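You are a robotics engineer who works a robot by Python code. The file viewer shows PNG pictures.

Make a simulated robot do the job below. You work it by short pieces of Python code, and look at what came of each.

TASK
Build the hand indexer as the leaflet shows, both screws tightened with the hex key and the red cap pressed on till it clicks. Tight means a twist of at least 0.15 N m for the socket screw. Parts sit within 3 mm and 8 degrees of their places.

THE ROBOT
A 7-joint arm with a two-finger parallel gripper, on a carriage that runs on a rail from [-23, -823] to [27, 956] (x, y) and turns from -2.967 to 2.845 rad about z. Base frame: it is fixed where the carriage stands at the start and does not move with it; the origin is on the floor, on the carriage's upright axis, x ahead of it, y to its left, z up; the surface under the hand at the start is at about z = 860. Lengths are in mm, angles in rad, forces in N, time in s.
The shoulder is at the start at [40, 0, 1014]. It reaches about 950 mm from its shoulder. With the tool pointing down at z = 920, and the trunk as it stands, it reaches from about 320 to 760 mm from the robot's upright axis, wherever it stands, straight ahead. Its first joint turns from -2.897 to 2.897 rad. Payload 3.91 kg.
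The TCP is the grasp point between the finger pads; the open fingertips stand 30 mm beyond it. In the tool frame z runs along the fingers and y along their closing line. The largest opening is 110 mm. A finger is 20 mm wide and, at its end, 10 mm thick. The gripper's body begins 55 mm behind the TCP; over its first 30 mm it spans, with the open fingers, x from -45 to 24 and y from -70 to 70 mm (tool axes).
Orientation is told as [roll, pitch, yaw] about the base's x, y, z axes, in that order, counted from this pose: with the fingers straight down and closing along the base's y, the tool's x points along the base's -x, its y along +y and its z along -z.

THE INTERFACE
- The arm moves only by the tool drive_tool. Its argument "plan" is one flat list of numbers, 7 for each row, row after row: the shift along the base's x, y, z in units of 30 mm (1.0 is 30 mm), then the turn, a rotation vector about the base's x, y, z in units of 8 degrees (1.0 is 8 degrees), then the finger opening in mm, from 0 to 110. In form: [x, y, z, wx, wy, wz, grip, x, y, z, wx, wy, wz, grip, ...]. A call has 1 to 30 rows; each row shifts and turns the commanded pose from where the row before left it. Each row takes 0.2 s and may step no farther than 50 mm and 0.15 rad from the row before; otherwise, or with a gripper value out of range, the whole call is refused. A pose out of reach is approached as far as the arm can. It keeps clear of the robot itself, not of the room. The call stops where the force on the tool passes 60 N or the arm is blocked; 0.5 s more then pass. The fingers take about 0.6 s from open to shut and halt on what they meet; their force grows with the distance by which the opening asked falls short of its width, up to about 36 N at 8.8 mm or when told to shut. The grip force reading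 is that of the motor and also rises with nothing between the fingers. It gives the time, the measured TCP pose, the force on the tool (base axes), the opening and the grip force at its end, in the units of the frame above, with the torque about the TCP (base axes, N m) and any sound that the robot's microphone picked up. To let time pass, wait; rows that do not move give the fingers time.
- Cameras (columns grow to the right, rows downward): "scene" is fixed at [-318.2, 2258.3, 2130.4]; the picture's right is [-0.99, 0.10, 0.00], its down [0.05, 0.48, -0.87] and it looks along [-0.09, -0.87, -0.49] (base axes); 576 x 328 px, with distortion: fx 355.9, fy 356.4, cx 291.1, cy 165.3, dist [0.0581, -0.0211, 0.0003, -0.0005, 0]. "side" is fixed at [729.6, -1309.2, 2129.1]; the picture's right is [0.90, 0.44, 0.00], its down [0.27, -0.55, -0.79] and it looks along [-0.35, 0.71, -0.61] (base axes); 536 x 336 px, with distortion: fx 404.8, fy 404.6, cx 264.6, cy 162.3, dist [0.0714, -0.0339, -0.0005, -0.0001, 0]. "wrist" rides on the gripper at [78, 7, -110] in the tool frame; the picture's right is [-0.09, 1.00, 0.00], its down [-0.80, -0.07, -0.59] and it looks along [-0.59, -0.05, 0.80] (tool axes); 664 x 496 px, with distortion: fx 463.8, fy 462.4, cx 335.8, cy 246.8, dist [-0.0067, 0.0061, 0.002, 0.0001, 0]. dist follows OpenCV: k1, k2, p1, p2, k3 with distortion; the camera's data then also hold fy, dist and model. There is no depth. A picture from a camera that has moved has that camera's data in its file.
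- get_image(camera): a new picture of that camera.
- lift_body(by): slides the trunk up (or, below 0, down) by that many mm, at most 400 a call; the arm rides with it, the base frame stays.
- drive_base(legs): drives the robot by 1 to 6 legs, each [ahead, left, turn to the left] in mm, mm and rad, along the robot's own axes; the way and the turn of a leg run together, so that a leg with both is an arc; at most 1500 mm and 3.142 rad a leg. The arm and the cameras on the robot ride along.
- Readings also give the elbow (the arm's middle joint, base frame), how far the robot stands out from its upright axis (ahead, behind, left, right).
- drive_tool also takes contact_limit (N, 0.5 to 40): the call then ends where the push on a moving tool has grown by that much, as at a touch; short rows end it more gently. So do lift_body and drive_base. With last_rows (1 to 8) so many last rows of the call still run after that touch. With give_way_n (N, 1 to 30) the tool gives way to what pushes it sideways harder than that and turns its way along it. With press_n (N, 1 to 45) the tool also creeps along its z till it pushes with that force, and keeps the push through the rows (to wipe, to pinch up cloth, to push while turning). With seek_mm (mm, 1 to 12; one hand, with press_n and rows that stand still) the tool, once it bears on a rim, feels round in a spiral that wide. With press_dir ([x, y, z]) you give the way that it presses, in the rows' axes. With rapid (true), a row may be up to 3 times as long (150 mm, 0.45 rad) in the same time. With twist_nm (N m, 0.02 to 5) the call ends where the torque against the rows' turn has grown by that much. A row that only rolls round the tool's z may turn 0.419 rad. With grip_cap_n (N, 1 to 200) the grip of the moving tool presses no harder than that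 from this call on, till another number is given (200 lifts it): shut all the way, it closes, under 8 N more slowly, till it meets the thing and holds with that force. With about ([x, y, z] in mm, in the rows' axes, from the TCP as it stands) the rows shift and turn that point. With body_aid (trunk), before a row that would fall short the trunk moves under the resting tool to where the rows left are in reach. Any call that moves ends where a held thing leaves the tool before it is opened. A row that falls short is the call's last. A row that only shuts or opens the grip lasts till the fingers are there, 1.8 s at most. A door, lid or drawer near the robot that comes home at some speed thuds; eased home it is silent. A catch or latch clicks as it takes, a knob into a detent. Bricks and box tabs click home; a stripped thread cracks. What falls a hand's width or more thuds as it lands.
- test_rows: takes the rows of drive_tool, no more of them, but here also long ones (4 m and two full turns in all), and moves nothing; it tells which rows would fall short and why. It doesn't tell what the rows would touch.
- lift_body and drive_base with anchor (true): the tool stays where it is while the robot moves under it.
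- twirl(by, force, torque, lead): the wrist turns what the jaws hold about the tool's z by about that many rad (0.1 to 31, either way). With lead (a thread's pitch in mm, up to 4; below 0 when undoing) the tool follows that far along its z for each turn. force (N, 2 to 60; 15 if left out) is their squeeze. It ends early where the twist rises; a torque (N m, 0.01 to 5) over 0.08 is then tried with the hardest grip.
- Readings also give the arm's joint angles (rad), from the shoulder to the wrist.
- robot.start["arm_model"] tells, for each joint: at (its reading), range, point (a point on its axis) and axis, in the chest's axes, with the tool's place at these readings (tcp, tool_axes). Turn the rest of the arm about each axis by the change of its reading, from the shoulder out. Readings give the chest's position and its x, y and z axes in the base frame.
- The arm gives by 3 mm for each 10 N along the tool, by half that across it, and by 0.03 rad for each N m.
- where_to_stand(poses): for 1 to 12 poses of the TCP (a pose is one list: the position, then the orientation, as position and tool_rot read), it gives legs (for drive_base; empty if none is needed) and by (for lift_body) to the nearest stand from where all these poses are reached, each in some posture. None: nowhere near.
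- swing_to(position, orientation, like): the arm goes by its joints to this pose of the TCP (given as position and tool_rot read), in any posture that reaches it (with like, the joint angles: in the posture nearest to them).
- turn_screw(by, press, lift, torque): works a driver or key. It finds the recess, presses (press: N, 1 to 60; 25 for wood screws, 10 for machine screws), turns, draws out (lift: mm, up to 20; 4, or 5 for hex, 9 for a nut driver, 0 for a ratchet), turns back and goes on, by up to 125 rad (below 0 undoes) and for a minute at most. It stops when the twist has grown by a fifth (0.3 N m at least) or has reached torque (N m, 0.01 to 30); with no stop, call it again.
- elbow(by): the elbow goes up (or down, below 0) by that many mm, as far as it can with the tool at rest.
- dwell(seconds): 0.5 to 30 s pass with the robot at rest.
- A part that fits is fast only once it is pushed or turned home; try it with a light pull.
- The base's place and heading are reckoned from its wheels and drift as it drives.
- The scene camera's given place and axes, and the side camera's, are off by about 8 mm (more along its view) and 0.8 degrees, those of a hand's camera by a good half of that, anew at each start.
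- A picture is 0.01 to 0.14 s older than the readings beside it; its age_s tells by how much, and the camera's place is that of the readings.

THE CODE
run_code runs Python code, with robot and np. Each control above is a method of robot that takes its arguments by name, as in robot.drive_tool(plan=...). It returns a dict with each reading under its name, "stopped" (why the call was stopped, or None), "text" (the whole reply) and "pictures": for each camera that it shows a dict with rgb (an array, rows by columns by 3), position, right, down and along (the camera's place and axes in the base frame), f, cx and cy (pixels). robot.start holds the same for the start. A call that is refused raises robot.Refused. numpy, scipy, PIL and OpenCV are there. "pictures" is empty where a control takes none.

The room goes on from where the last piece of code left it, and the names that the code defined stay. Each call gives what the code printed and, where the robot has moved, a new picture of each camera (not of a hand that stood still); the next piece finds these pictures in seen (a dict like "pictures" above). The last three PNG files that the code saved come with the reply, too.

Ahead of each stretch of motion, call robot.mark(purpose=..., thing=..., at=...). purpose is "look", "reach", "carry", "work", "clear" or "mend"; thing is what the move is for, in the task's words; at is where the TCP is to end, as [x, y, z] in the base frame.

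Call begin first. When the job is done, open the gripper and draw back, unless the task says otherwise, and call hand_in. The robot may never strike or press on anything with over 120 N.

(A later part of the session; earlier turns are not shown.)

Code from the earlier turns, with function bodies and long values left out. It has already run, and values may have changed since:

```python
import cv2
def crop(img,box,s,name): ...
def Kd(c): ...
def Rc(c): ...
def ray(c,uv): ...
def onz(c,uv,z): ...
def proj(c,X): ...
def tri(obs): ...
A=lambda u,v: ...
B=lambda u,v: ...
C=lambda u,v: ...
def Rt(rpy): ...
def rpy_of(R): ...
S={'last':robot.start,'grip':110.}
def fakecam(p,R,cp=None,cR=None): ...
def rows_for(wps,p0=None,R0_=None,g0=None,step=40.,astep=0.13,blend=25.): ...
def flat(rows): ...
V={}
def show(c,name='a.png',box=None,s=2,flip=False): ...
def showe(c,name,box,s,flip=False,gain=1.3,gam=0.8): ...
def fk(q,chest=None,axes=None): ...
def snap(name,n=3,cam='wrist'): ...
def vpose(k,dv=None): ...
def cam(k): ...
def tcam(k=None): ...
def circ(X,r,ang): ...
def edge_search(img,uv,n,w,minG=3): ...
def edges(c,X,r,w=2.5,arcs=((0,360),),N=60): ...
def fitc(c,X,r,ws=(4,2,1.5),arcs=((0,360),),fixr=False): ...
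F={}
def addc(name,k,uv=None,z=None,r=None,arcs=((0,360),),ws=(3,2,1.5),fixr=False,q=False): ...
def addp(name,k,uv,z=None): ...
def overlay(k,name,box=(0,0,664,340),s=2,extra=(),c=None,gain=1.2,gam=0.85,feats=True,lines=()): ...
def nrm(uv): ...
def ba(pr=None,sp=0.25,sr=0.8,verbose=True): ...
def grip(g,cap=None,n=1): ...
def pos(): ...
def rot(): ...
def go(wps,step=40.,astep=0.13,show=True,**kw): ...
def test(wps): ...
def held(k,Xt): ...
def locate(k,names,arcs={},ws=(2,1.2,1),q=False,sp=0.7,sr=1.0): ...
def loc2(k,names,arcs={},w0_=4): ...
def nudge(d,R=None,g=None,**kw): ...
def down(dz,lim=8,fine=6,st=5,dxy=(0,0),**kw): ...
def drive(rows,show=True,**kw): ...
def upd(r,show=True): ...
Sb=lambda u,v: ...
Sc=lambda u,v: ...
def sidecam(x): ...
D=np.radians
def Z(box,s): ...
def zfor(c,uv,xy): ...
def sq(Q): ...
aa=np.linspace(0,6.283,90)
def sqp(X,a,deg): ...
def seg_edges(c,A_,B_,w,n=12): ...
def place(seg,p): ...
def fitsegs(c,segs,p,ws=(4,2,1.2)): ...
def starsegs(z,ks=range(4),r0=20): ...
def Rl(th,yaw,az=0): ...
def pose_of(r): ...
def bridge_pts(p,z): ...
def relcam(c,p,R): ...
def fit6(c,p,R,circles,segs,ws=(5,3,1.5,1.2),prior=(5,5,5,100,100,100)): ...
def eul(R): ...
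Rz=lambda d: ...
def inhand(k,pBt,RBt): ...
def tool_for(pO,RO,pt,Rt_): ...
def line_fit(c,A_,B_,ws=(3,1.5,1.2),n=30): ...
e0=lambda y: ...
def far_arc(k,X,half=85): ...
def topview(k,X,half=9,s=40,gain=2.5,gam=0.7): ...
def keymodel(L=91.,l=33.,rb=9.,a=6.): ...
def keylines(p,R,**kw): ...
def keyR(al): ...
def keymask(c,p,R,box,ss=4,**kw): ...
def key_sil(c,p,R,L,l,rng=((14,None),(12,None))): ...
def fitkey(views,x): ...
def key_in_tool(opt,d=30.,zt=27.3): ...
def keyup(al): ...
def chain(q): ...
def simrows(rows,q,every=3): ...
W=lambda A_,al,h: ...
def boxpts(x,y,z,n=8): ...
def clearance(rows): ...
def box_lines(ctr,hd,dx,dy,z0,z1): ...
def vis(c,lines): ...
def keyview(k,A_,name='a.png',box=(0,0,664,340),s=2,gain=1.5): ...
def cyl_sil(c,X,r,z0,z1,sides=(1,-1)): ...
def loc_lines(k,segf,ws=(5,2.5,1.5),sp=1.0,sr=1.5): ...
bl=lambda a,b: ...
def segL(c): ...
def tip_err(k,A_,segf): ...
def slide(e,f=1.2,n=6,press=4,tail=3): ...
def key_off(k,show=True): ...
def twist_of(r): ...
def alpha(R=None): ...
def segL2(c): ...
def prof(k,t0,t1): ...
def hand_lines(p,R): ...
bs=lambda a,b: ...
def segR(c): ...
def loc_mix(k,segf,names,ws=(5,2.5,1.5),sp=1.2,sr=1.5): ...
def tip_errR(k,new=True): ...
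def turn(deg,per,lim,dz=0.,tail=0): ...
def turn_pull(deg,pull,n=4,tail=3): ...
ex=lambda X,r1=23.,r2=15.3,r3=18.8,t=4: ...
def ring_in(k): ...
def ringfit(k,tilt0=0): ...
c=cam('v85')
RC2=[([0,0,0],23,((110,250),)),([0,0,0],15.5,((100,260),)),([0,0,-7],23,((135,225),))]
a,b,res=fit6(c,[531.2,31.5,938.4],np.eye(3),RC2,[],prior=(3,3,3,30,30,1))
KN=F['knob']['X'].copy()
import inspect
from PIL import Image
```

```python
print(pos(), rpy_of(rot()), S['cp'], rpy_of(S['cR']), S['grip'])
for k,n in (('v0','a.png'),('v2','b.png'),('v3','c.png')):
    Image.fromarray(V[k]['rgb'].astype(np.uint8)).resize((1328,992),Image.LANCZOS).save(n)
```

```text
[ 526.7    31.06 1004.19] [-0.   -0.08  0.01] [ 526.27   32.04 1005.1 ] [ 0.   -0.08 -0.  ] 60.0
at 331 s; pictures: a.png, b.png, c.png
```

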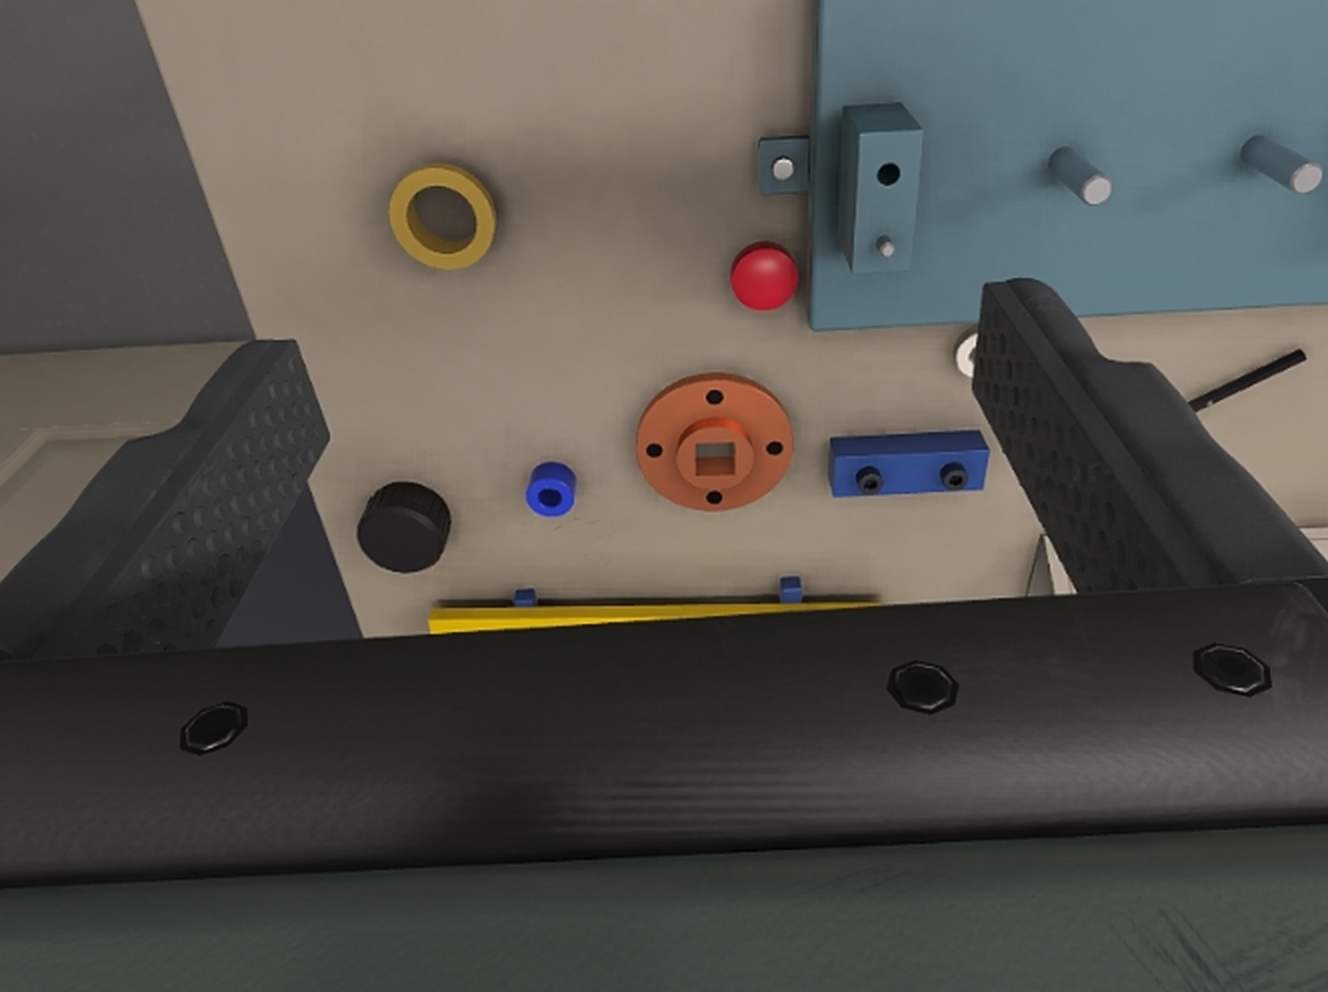

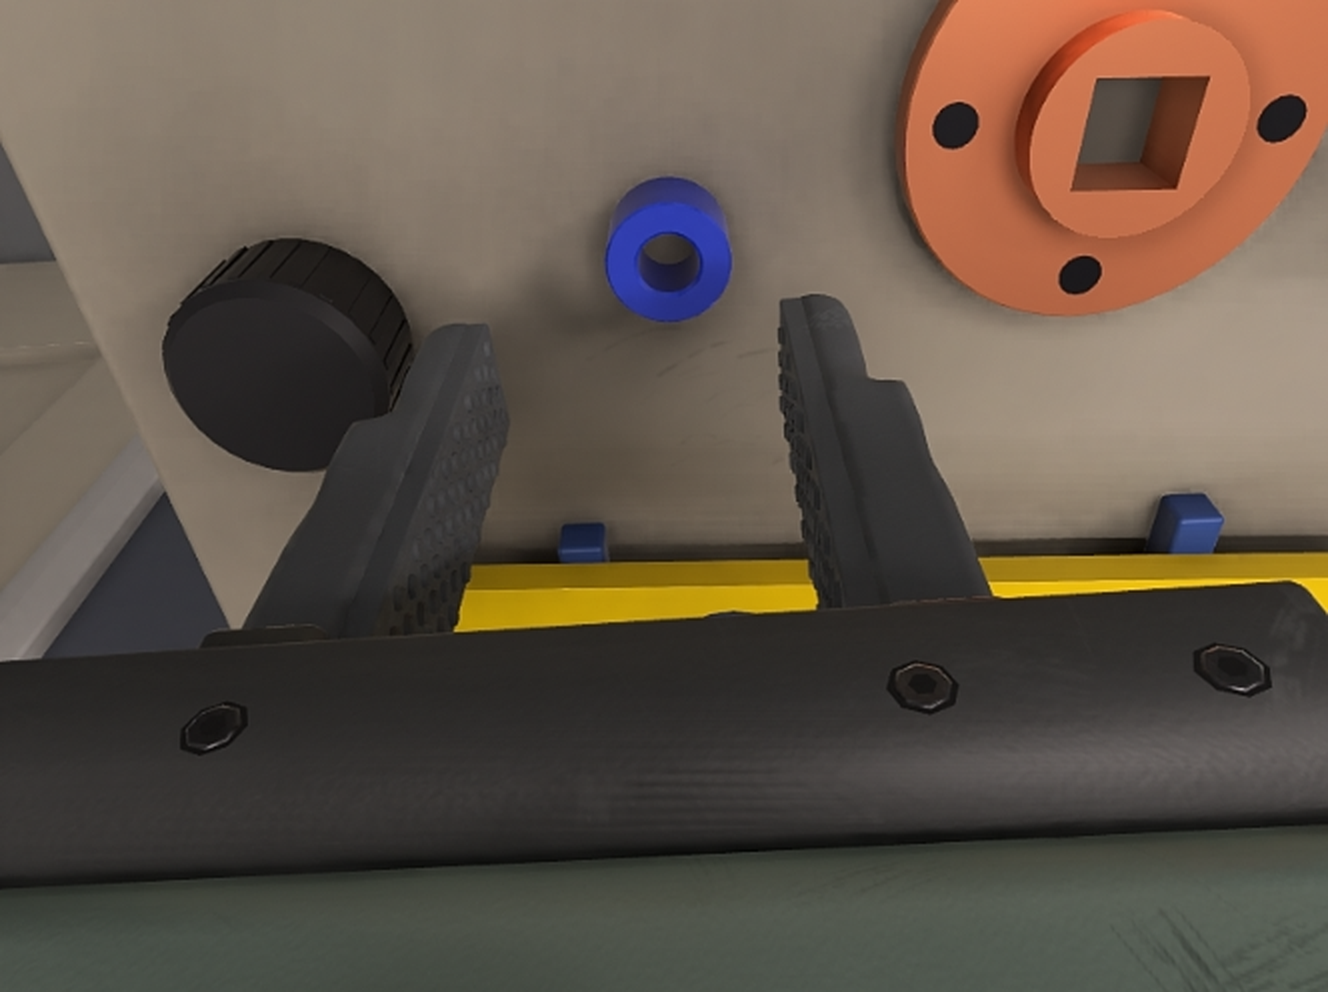

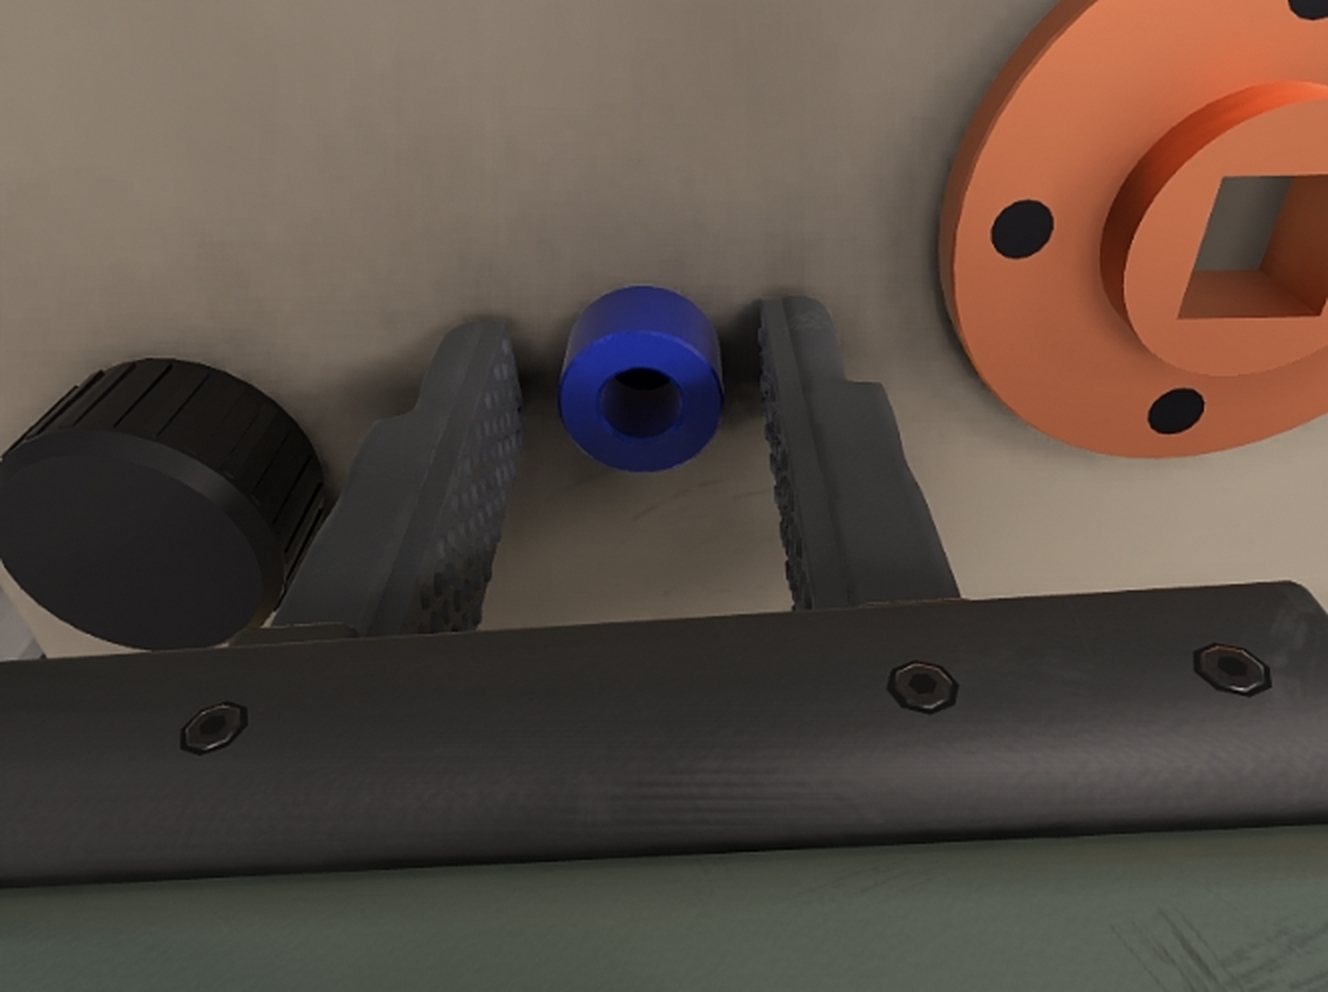

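```python
for k in V:
    try:
        p,R=vpose(k); print(k,np.round(p),np.round(rpy_of(R),2))
    except Exception as e: print(k,'-')
import os; print(os.getcwd(), os.listdir('.'))
```

```text
v0 [ 473. -135. 1172.] [ 0.  0. -0.]
side0 -
scene0 -
v1 [ 520.   82. 1190.] [ 0.  0. -0.]
leaf [ 585.  278. 1215.] [-0.   -0.53  0.04]
v2 [ 690. -220.  950.] [ 0.01 -0.    0.  ]
v3 [ 690. -215.  893.] [-0. -0.  0.]
v3g [ 691. -215.  893.] [-0. -0.  0.]
v4 [ 532.  110. 1003.] [0.01 0.   0.  ]
v5 [534. 113. 958.] [-0.   -0.   -0.01]
v6 [533. 111. 955.] [-0.   -0.   -0.01]
v7 [532. 111. 913.] [-0.   -0.   -0.01]
v8 [629.  11. 965.] [-0. -0. -0.]
v9 [628.  11. 892.] [-0. -0.  0.]
v10 [530.  32. 960.] [-0. -0. -0.]
v11 [ 526.  435. 1019.] [ 0.   -0.01 -1.91]
v12 [523. 440. 943.] [-0.    0.   -1.89]
v13 [523. 442. 943.] [-0.    0.   -1.89]
v14 [ 531.   31. 1011.] [ 0.   -0.   -0.03]
v15 [496. 311. 990.] [-0.   -0.   -0.03]
v16 [497. 314. 933.] [-0.    0.   -0.02]
v17 [ 534.  110. 1003.] [-0.    0.   -0.02]
v18 [533. 111. 996.] [-0.   -0.   -0.02]
v19 [533. 112. 970.] [-0.    0.   -0.02]
v20 [ 533.  112. 1049.] [-0.    0.   -0.02]
v21 [ 790. -167.  958.] [ 0.2   0.   -1.65]
v22 [ 801. -168.  898.] [ 0.2   0.   -1.64]
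v23 [ 802. -169.  898.] [ 0.2   0.   -1.64]
v24 [ 789. -167.  943.] [ 0.2   0.   -1.64]
v25 [527.  71. 998.] [ 0.19  0.   -1.6 ]
v26 [527.  70. 962.] [ 0.19  0.   -1.6 ]
v27 [528.  71. 949.] [ 0.19  0.   -1.6 ]
v28 [689. -46. 949.] [-0.    0.01 -0.  ]
v29 [689. -46. 911.] [-0. -0. -0.]
v30 [690. -45. 910.] [-0.   -0.   -0.01]
v31 [ 518.  -50. 1004.] [-0.    0.   -0.01]
v32 [517. -51. 983.] [-0.  0. -0.]
v33 [517. -50. 968.] [-0.   -0.   -0.01]
v34 [517. -50. 966.] [-0.01  0.    2.7 ]
v35 [516. -50. 964.] [-0.    0.01 -2.43]
v36 [ 517.  -51. 1003.] [ 0.    0.   -2.34]
v37 [690.  -3. 916.] [-0.    0.   -1.09]
v38 [690.  -1. 911.] [ 0.   -0.   -1.08]
v39 [ 547.  193. 1003.] [ 0.    0.   -0.01]
v40 [546. 193. 982.] [ 0.    0.   -0.01]
v41 [547. 193. 967.] [ 0.    0.   -0.01]
v42 [548. 193. 964.] [ 0.01  0.01 -0.15]
v43 [547. 192. 994.] [ 0.    0.   -0.24]
v44 [674. 117. 900.] [ 0.   -0.   -1.06]
v45 [675. 120. 890.] [-0.    0.   -1.06]
v46 [675. 120. 890.] [-0.    0.   -1.06]
v47 [507. 179. 985.] [-1.57  0.    1.06]
v48 [509. 180. 975.] [-1.57 -0.    1.06]
v49 [508. 181. 971.] [-1.57 -0.    1.06]
v50 [509. 181. 971.] [-1.57 -0.    1.06]
v51 [510. 179. 971.] [-1.57 -0.    1.06]
v52 [509. 179. 971.] [-1.58 -0.    1.06]
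v53 [509. 180. 971.] [-1.58 -0.    1.06]
v54 [507. 180. 967.] [-1.57 -0.    1.06]
v55 [507. 185. 966.] [-1.57 -0.    0.92]
v56 [507. 194. 967.] [-1.57  0.01  0.71]
v57 [507. 193. 968.] [-1.57  0.01  0.71]
v58 [505. 192. 974.] [-1.57  0.    0.77]
side1 [506. 191. 975.] [-1.57  0.    0.77]
v59 [476. -59. 977.] [-1.52  0.01  0.98]
v60 [475. -62. 973.] [-1.52  0.    0.98]
v61 [477. -60. 972.] [-1.52  0.01  0.98]
v62 [476. -60. 968.] [-1.53  0.    0.98]
v63 [477. -52. 969.] [-1.53  0.01  0.75]
v64 [477. -50. 970.] [-1.52  0.01  0.7 ]
v65 [477. -49. 969.] [-1.53  0.01  0.67]
v66 [477. -50. 969.] [-1.53  0.01  0.67]
v67 [477. -48. 969.] [-1.53  0.01  0.65]
v68 [477. -48. 980.] [-1.52  0.    0.68]
v69 [674. 115. 896.] [ 0.07  0.1  -1.05]
v70 [674. 114. 937.] [ 0.07  0.1  -1.06]
v71 [429.  86. 925.] [ 0.   -0.01 -0.  ]
v72 [430.  87. 899.] [-0.  0.  0.]
v73 [ 532.  110. 1008.] [-0.    0.    0.01]
v74 [535. 113. 984.] [-0.  0.  0.]
v75 [535. 112. 962.] [0. 0. 0.]
v76 [ 534. -238.  922.] [0.   0.   0.01]
v77 [ 535. -237.  900.] [0.   0.   0.01]
v78 [ 533.   30. 1001.] [0.   0.   0.01]
v79 [532.  31. 983.] [-0.    0.    0.01]
v80 [532.  32. 971.] [-0.    0.    0.01]
v81 [533.  31. 968.] [ 0.   -0.    0.01]
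v82 [527.  32. 971.] [-0.   -0.15  0.01]
v83 [528.  32. 971.] [-0.   -0.16  0.01]
v84 [528.  32. 963.] [-0.   -0.16  0.01]
v85 [ 527.   31. 1005.] [-0.   -0.08  0.01]
/workdir/runs/start0 ['now.json', '.link', '.new', 'a.png', '.mark', 'c.png', '.shown', 'printed.txt', 'pics', 'b.png']
at 331 s; pictures: none, as the robot has not moved
```

```python
Image.fromarray(V['leaf']['rgb'].astype(np.uint8)).rotate(180).resize((1992,1488),Image.LANCZOS).save('a.png')
overlay('v3','b.png',box=(0,160,200,340),s=6,gain=3.0,gam=0.8,feats=False)
overlay('v2','c.png',box=(70,105,220,245),s=8,gain=3.0,gam=0.8,feats=False)
```

```text
at 331 s; pictures: a.png, b.png, c.png
```

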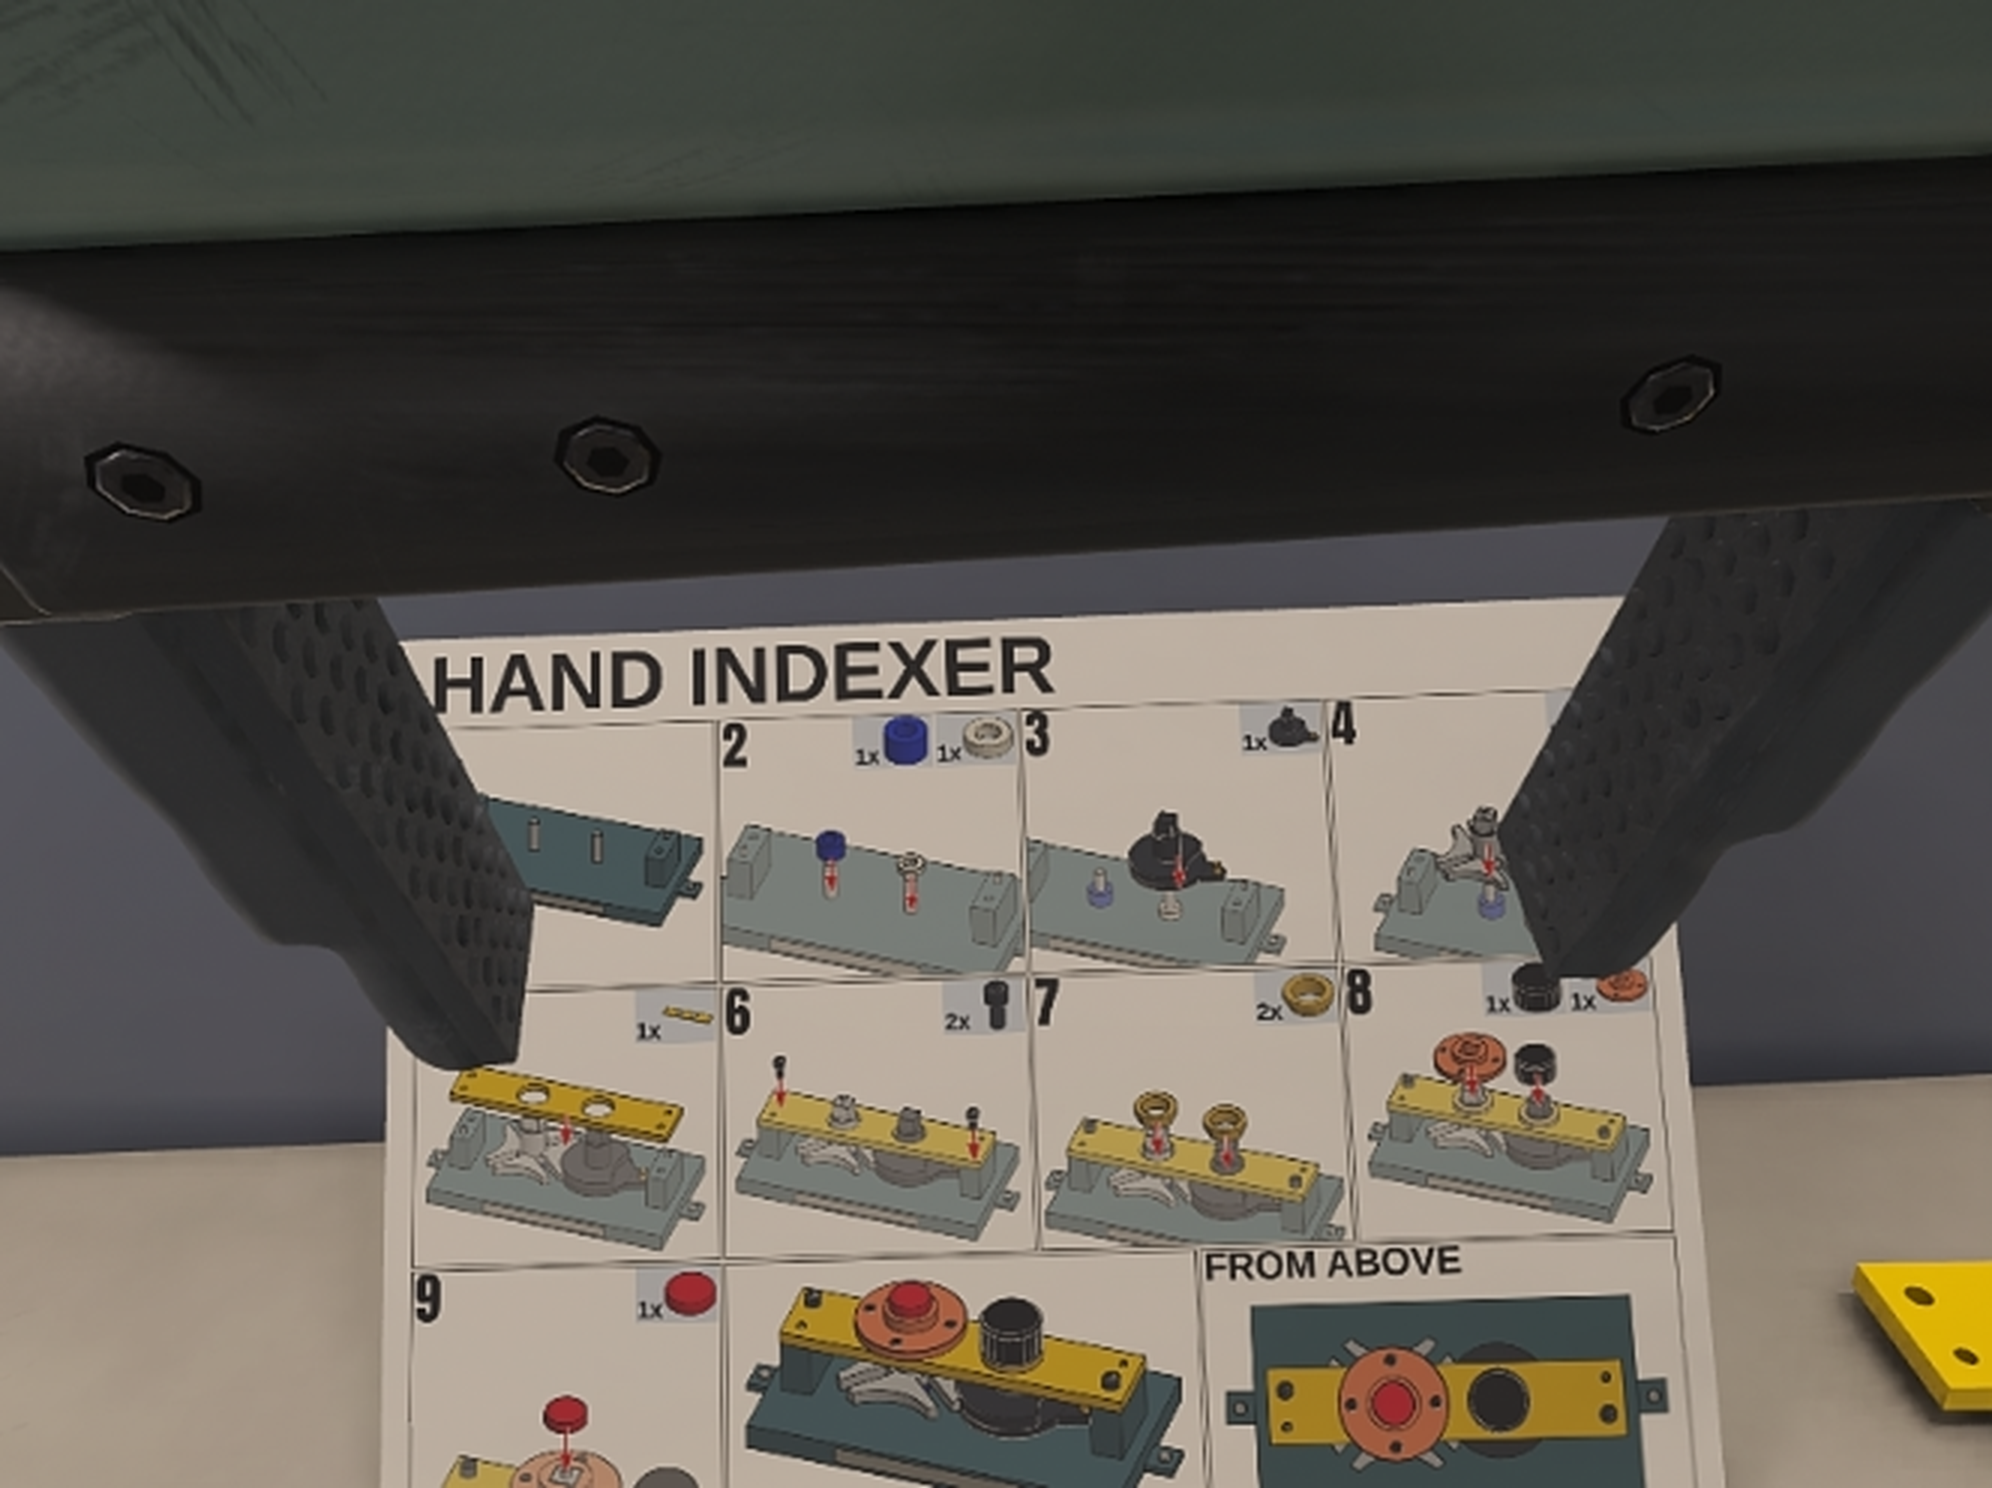

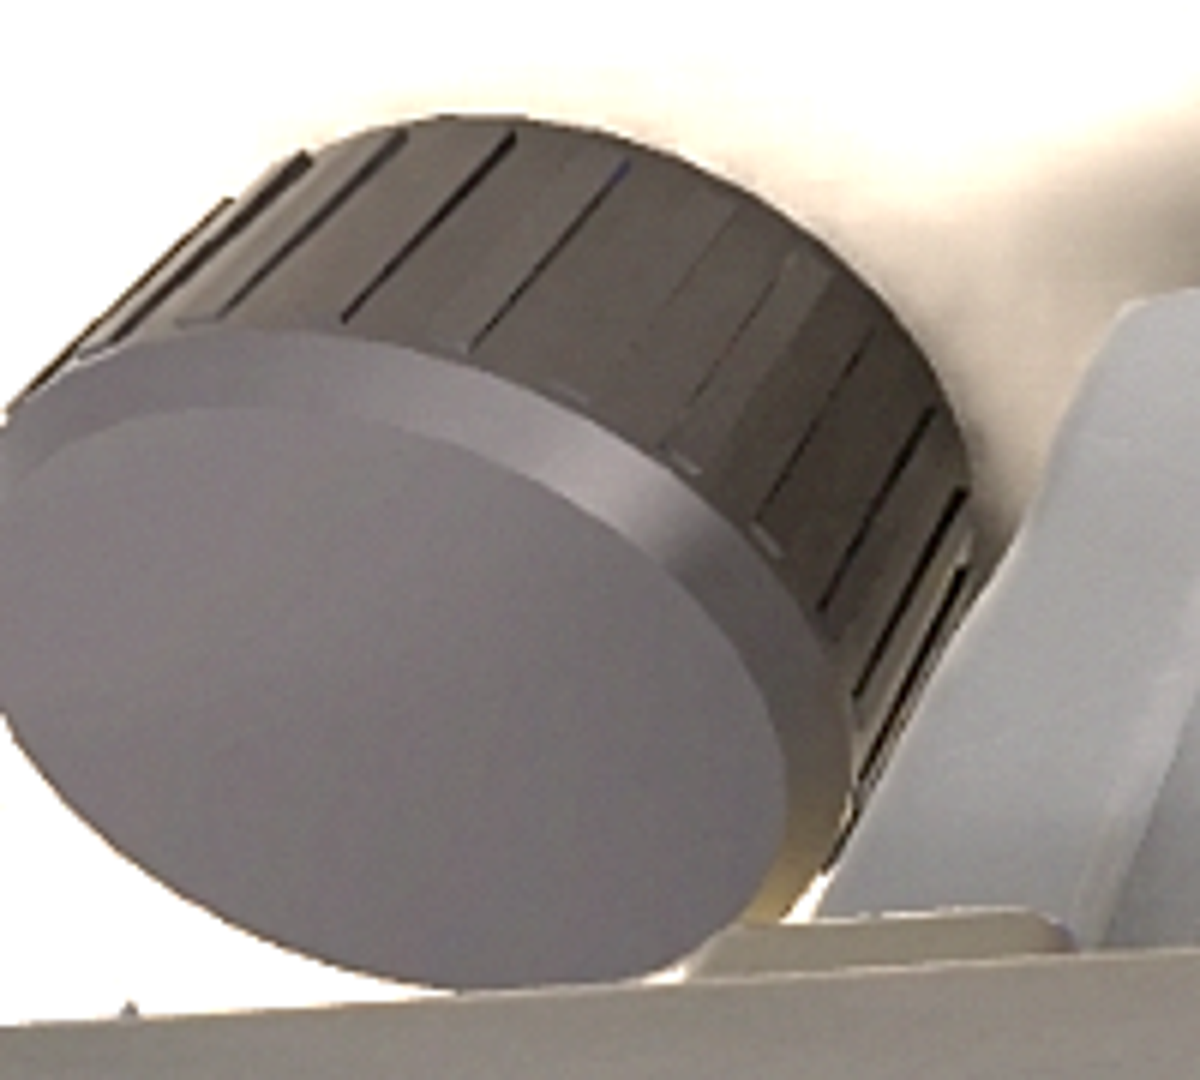

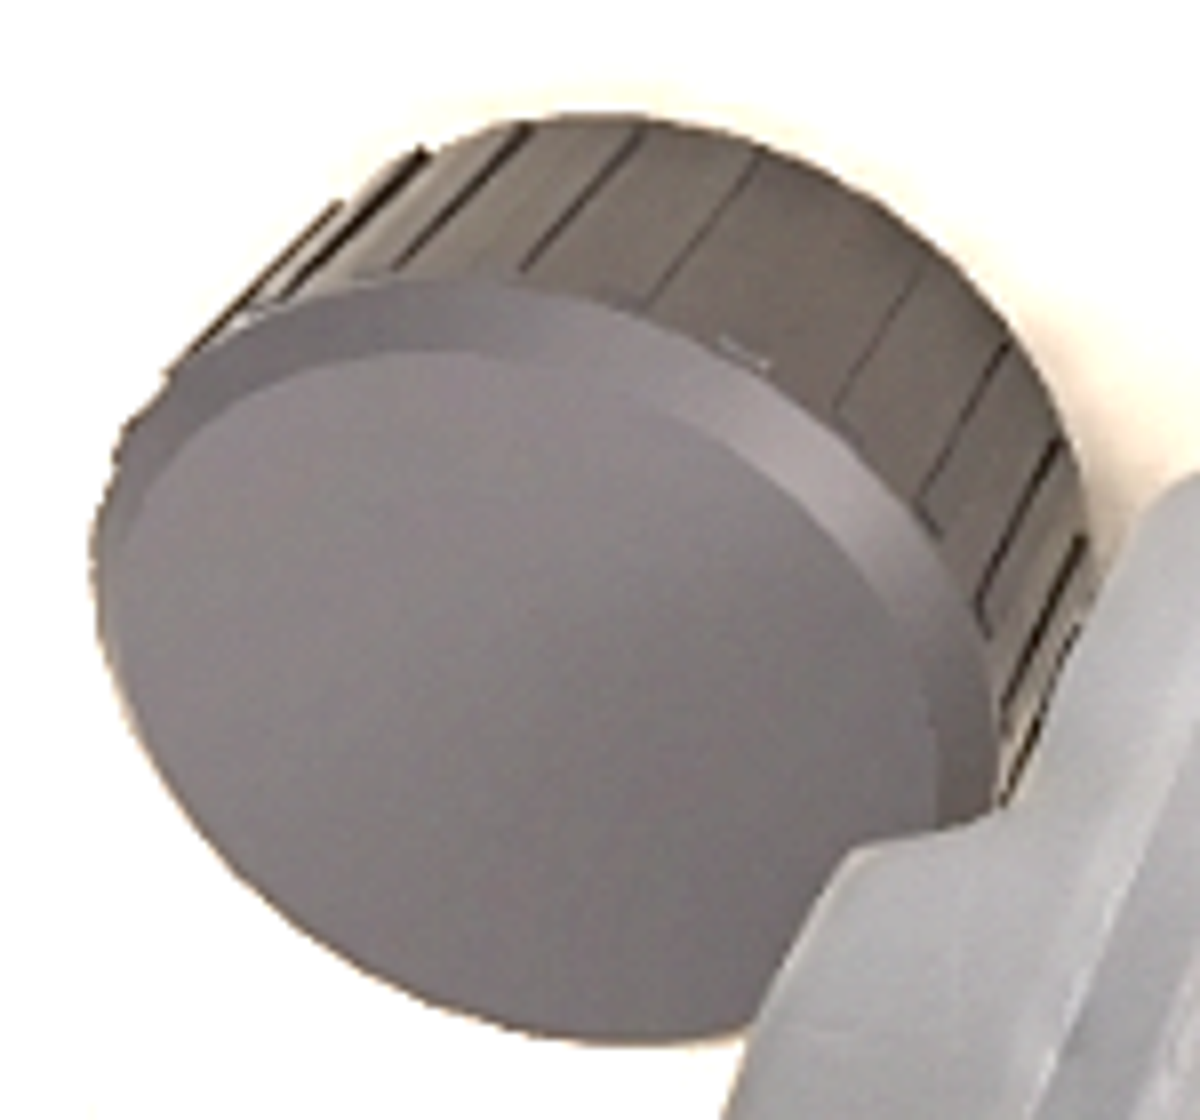

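```python
c2,c3=cam('v2'),cam('v3')
for k in ('v2','v3','v0'):
    c=cam(k)
    X0=np.array([705.9,-299.8,859.5]); d=X0-c['position']; a=np.degrees(np.arctan2(d[1],d[0]))+180
    print(k,'near dir',a)
    print(' bottom',[np.round(x,2) for x in fitc(c,X0,23.5,(4,2,1.5),((a-55,a+50),))[:2]])
    for z in (885.5,887.5):
        print(' top',z,[np.round(x,2) for x in fitc(c,[705.9,-299.8,z],20.7,(6,3,1.5),((a+110,a+215),))[:2]])
def unwrap(c,X,r,z0,z1,a0,a1,gain=3.5):
    aa=D(np.arange(a0,a1,0.1)); zz=np.arange(z1,z0,-0.1); A,Zz=np.meshgrid(aa,zz)
    uv=proj(c,np.c_[X[0]+r*np.cos(A.ravel()),X[1]+r*np.sin(A.ravel()),Zz.ravel()]).reshape(*A.shape,2).astype(np.float32)
    a=cv2.remap(c['rgb'].astype(np.float32),uv[...,0],uv[...,1],cv2.INTER_CUBIC)
    return (np.clip(a/255*gain,0,1)**0.8*255).astype(np.uint8)
Image.fromarray(np.vstack([unwrap(c,[705.9,-299.8],23.5,857,888,50,230) for c in (c2,c3)])).save('a.png')
```

```text
v2 near dir 134.47646023776363
 bottom [array([ 706.56, -300.39,  859.5 ]), np.float64(23.12)]
 top 885.5 [array([ 705.28, -299.02,  885.5 ]), np.float64(23.26)]
 top 887.5 [array([ 704.23, -297.89,  887.5 ]), np.float64(23.07)]
v3 near dir 132.59273979977246
 bottom [array([ 706.47, -299.8 ,  859.5 ]), np.float64(22.98)]
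 top 885.5 [array([ 707.21, -300.51,  885.5 ]), np.float64(20.77)]
 top 887.5 [array([ 705.65, -298.83,  887.5 ]), np.float64(20.4)]
v0 near dir 149.91965001137004
 bottom [array([ 706.18, -300.  ,  859.5 ]), np.float64(22.59)]
 top 885.5 [array([ 705.18, -298.94,  885.5 ]), np.float64(23.3)]
 top 887.5 [array([ 703.63, -298.05,  887.5 ]), np.float64(23.19)]
at 331 s; pictures: a.png
```

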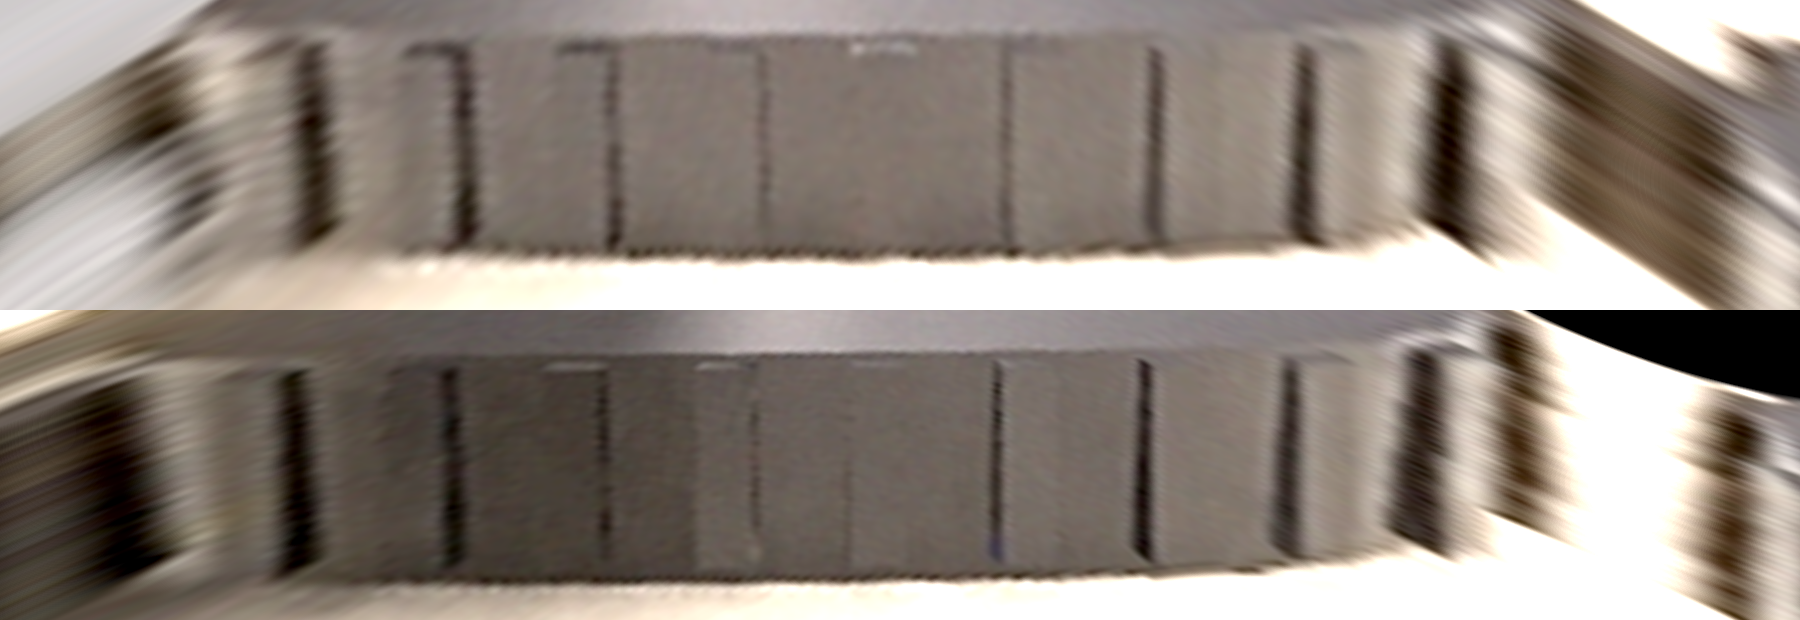

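```python
for yaw in (0.058,-0.2):
  test([((600,-110,1012),(0.002,-0.02,0),70),((704,-298,935),(0.002,-0.001,yaw),70),((706.3,-300,893),None,None)])
test([((600,-110,1012),(0.002,-0.08,0),70),((700,-298,935),(0.002,-0.08,0.058),70),((704.3,-300,893),None,None)])
print(robot.where_to_stand(poses=[[706.3,-300,893,0,0,0.058],[704,-298,935,0,0,0.058],[531,31,1000,0,0,0]])['text'])
print(S['last']['text'])
```

```text
every row is in reach
every row is in reach
every row is in reach
legs: [[-5.7, -204.0, 0.0]]
by: 0.0
time: 330.8
position: [527.0, 32.1, 1004.5]
tool_rot: [-0.004, -0.079, 0.006]
force: [-0.3, 0.1, -0.2]
ft_torque: [0.02, 0.0, -0.01]
finger_gap: 58.7
grasp_force: 0.1
joint angles: [-0.136, 0.407, -0.084, 1.923, 0.038, 0.737, 0.026]
elbow: [224.7, 21.4, 1430.8]
joints allow a turn about the tool's z of: [3.84, -4.014]
trunk travel left (down, up): [-539.0, 51.0]
robot x, y, heading: [0.5, -3.1, 0.004]
stands out: [567.0, 209.0, 1169.0, 1036.0]
chest position: [-0.1, -0.8, 1093.8]
chest axes: [[1.0, 0.0, -0.0001], [0.0, 1.0, 0.0], [0.0001, 0.0, 1.0]]
at 331 s; pictures: scene, wrist, side
```

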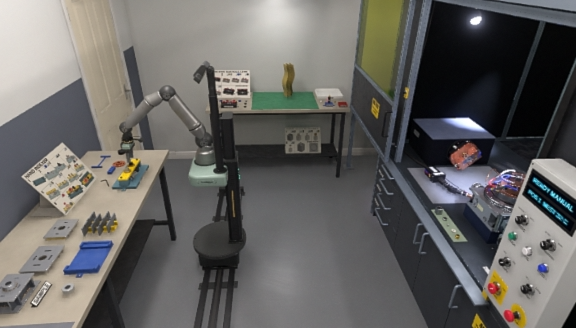

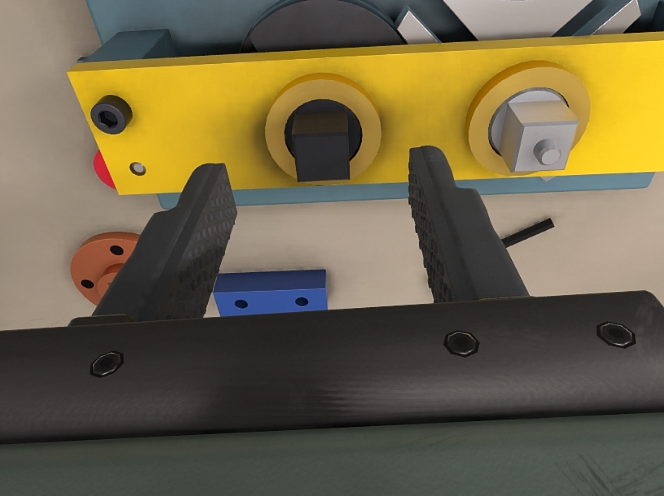

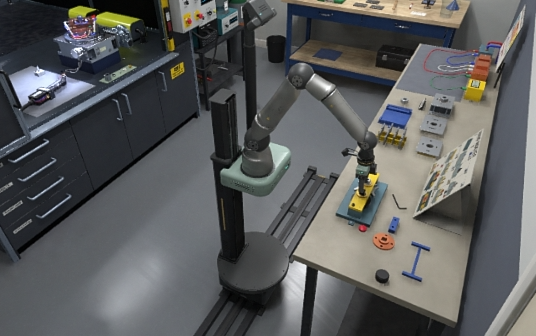

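```python
for e in (8,16,30):
    test([((600,-110,1012),(0.002,-0.02,0),70),((704+e,-298-e*.4,930),(0.002,-0.001,0.052),70),((706.3+e,-300-e*.4,893),None,None)])
```

```text
every row is in reach
would fall short: row 4, 5 (row 4: the arm is stretched; short by 3.0 mm and 0.0 rad; no clear posture reaches the last pose from here; it does with the tool turned by [0.035, -0.524, 0.0] rad about the base axes; with body_aid the robot looks for a place from which the rows are in reach)
would fall short: row 4, 5 (row 4: the arm is stretched; short by 22.0 mm and 0.0 rad; no clear posture reaches the last pose from here; it does with the tool turned by [0.035, -0.524, 0.0] rad about the base axes; with body_aid the robot looks for a place from which the rows are in reach)
at 331 s; pictures: scene, wrist, side
```

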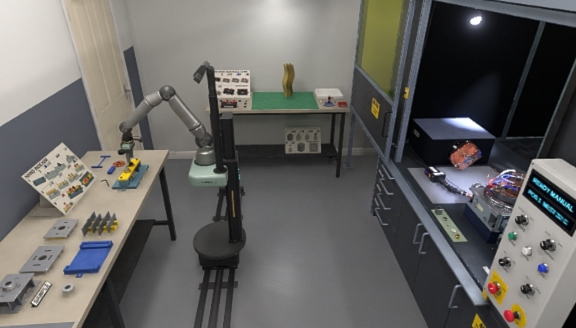

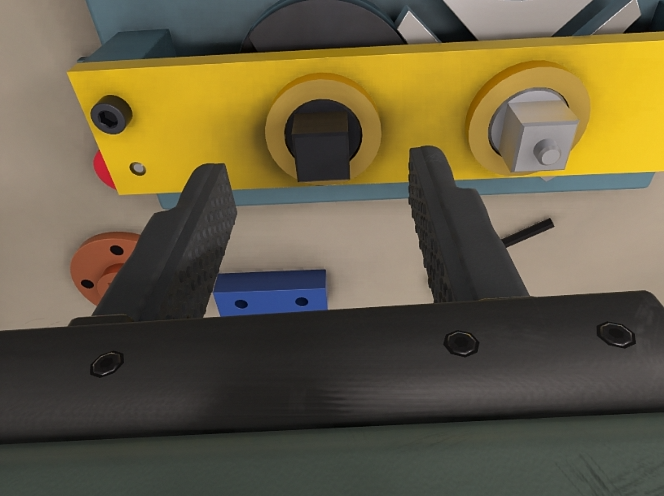

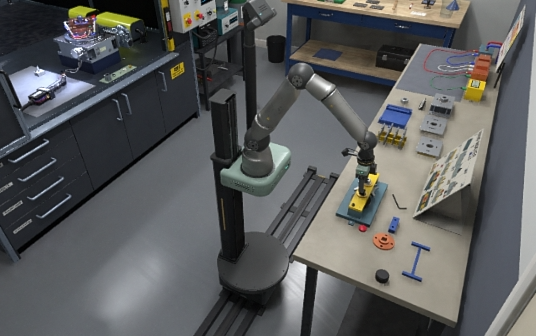

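```python
robot.mark(purpose='reach',thing='black knob',at=[706.3,-300,893])
go([((600,-105,1008),(0.002,-0.05,0.02),66),((680,-255,955),(0.002,-0.01,0.045),68),((705.5,-299.8,925),(0.002,-0.001,0.052),68)],step=34)
snap('v86')
c=cam('v86'); KX=np.array([706.3,-300,859.5])
aa=np.linspace(0,2*np.pi,60)
overlay('v86','a.png',box=(180,40,480,320),s=4,gain=2.2,extra=[circ(KX,23,aa),circ(KX+[0,0,27],20.5,aa)])
```

```text
t 334.2 p [ 704.41 -300.56  925.38] rpy(mrad) [ 4. -1. 59.] F [-0.3, 0.5, -0.5] T [-0.02, -0.02, 0.01] gap 66.0 gf 0.1 stop None {}
at 334 s; pictures: scene, wrist, side, a.png
```

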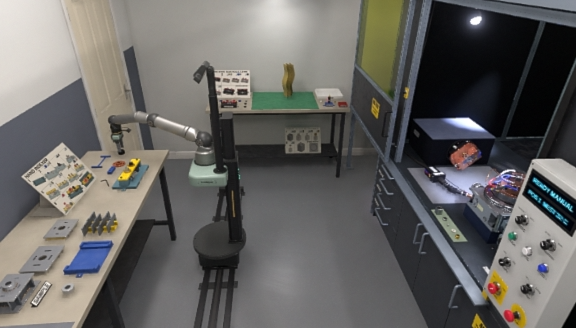

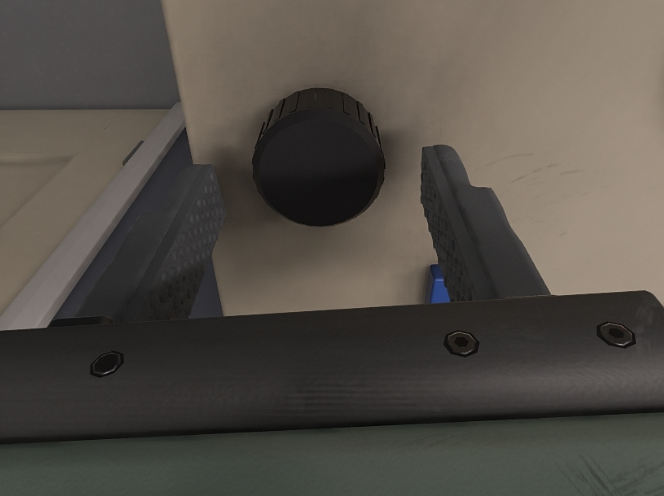

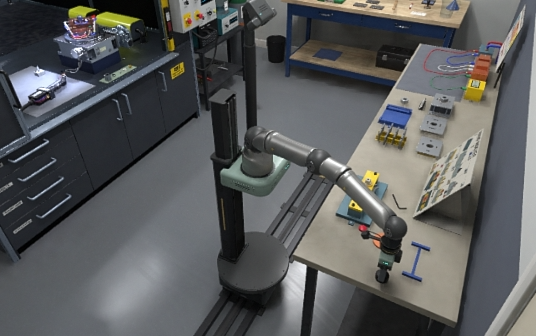

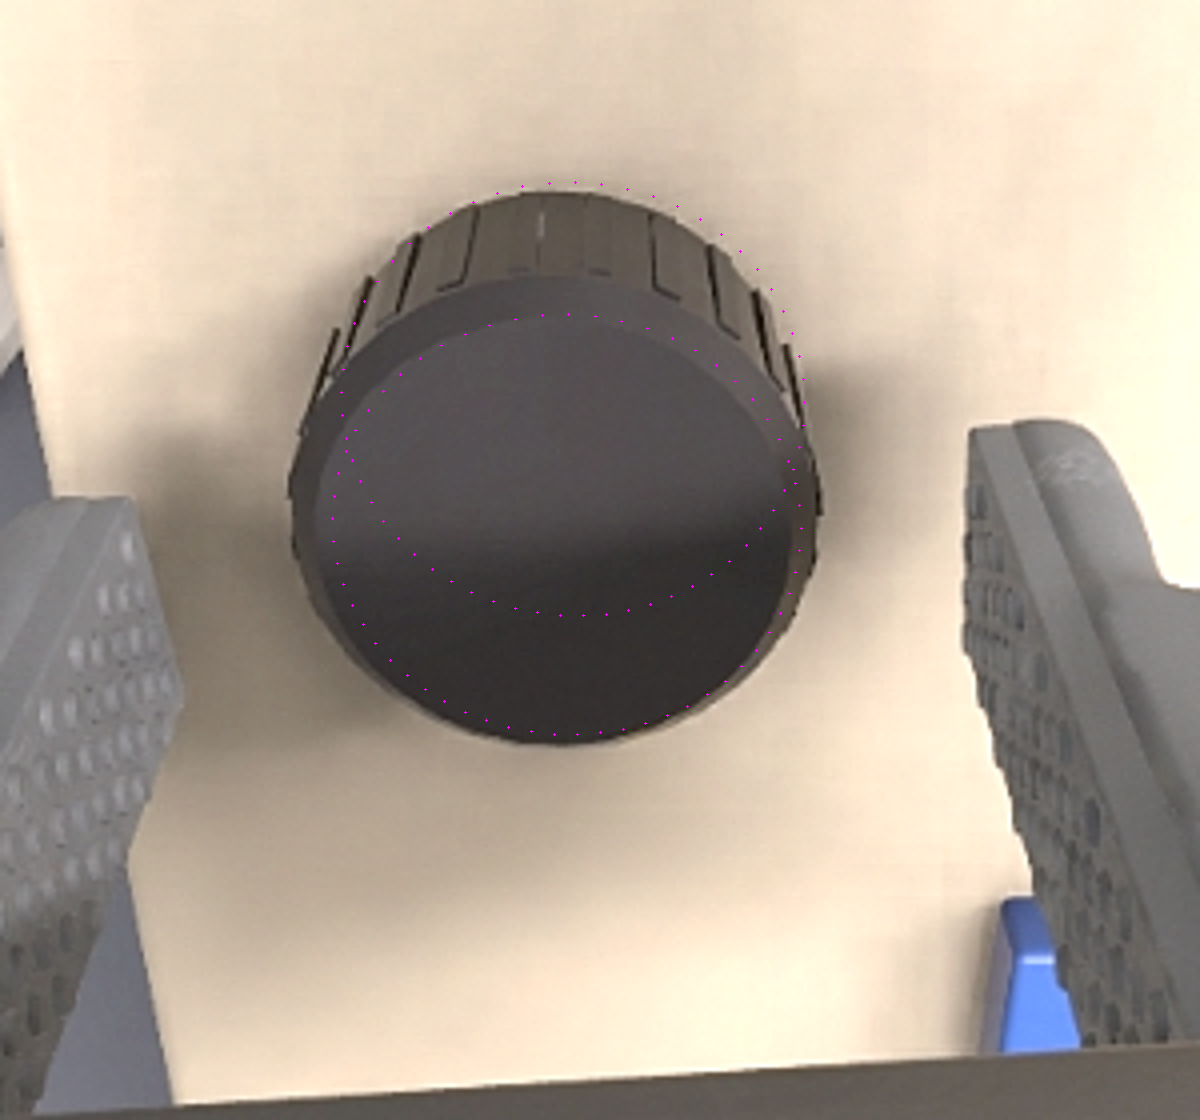

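```python
c=cam('v86'); print(vpose('v86')[0])
b=fitc(c,KX+[1,-1,0],23,(3,2,1.5),((130,230),),fixr=True); print(b[:2])
for z in (885.5,886.5,887.5): print([np.round(x,2) for x in fitc(c,[707,-301,z],20.5,(2,1.5,1.2),((90,270),))[:2]])
for z in (883,884,885): print([np.round(x,2) for x in fitc(c,[707,-301,z],23,(2,1.5,1.2),((110,250),))[:2]])
e=b[0][:2]-vpose('v86')[0][:2]; print('e',e)
go([((S['cp'][0]+0.75*e[0],S['cp'][1]+0.75*e[1],893.3),None,58)],step=14)
snap('v87'); c=cam('v87'); print(vpose('v87')[0])
b=fitc(c,b[0],23,(4,2,1.5),((130,230),),fixr=True); print(b[:2])
t=fitc(c,np.r_[b[0][:2],886.5],20.5,(2,1.5,1.2),((90,270),)); print(t[:2])
overlay('v87','a.png',box=(180,80,480,330),s=4,gain=2.2,extra=[circ(b[0],23,aa),circ(t[0],t[1],aa)])
Image.fromarray(unwrap(c,b[0],23.2,857,888,90,270)).save('b.png')
```

```text
[ 704.41 -300.56  925.38]
(array([ 707.02, -301.3 ,  859.5 ]), 23)
[array([ 707.44, -301.33,  885.5 ]), np.float64(21.03)]
[array([ 706.92, -301.27,  886.5 ]), np.float64(20.89)]
[array([ 706.4 , -301.22,  887.5 ]), np.float64(20.74)]
[array([ 707.36, -301.06,  883.  ]), np.float64(23.75)]
[array([ 707.01, -301.1 ,  884.  ]), np.float64(23.7)]
[array([ 716.19, -312.42,  885.  ]), np.float64(38.6)]
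e [ 2.61 -0.74]
t 335.5 p [ 706.88 -302.08  893.05] rpy(mrad) [ 3. -2. 58.] F [-0.1, -0.5, 1.1] T [-0.02, 0.01, 0.02] gap 58.4 gf 0.0 stop None {}
[ 706.88 -302.08  893.05]
(array([ 706.54, -300.86,  859.5 ]), 23)
(array([ 706.19, -300.75,  886.5 ]), np.float64(20.729162466309177))
at 336 s; pictures: scene, wrist, side, a.png, b.png
```

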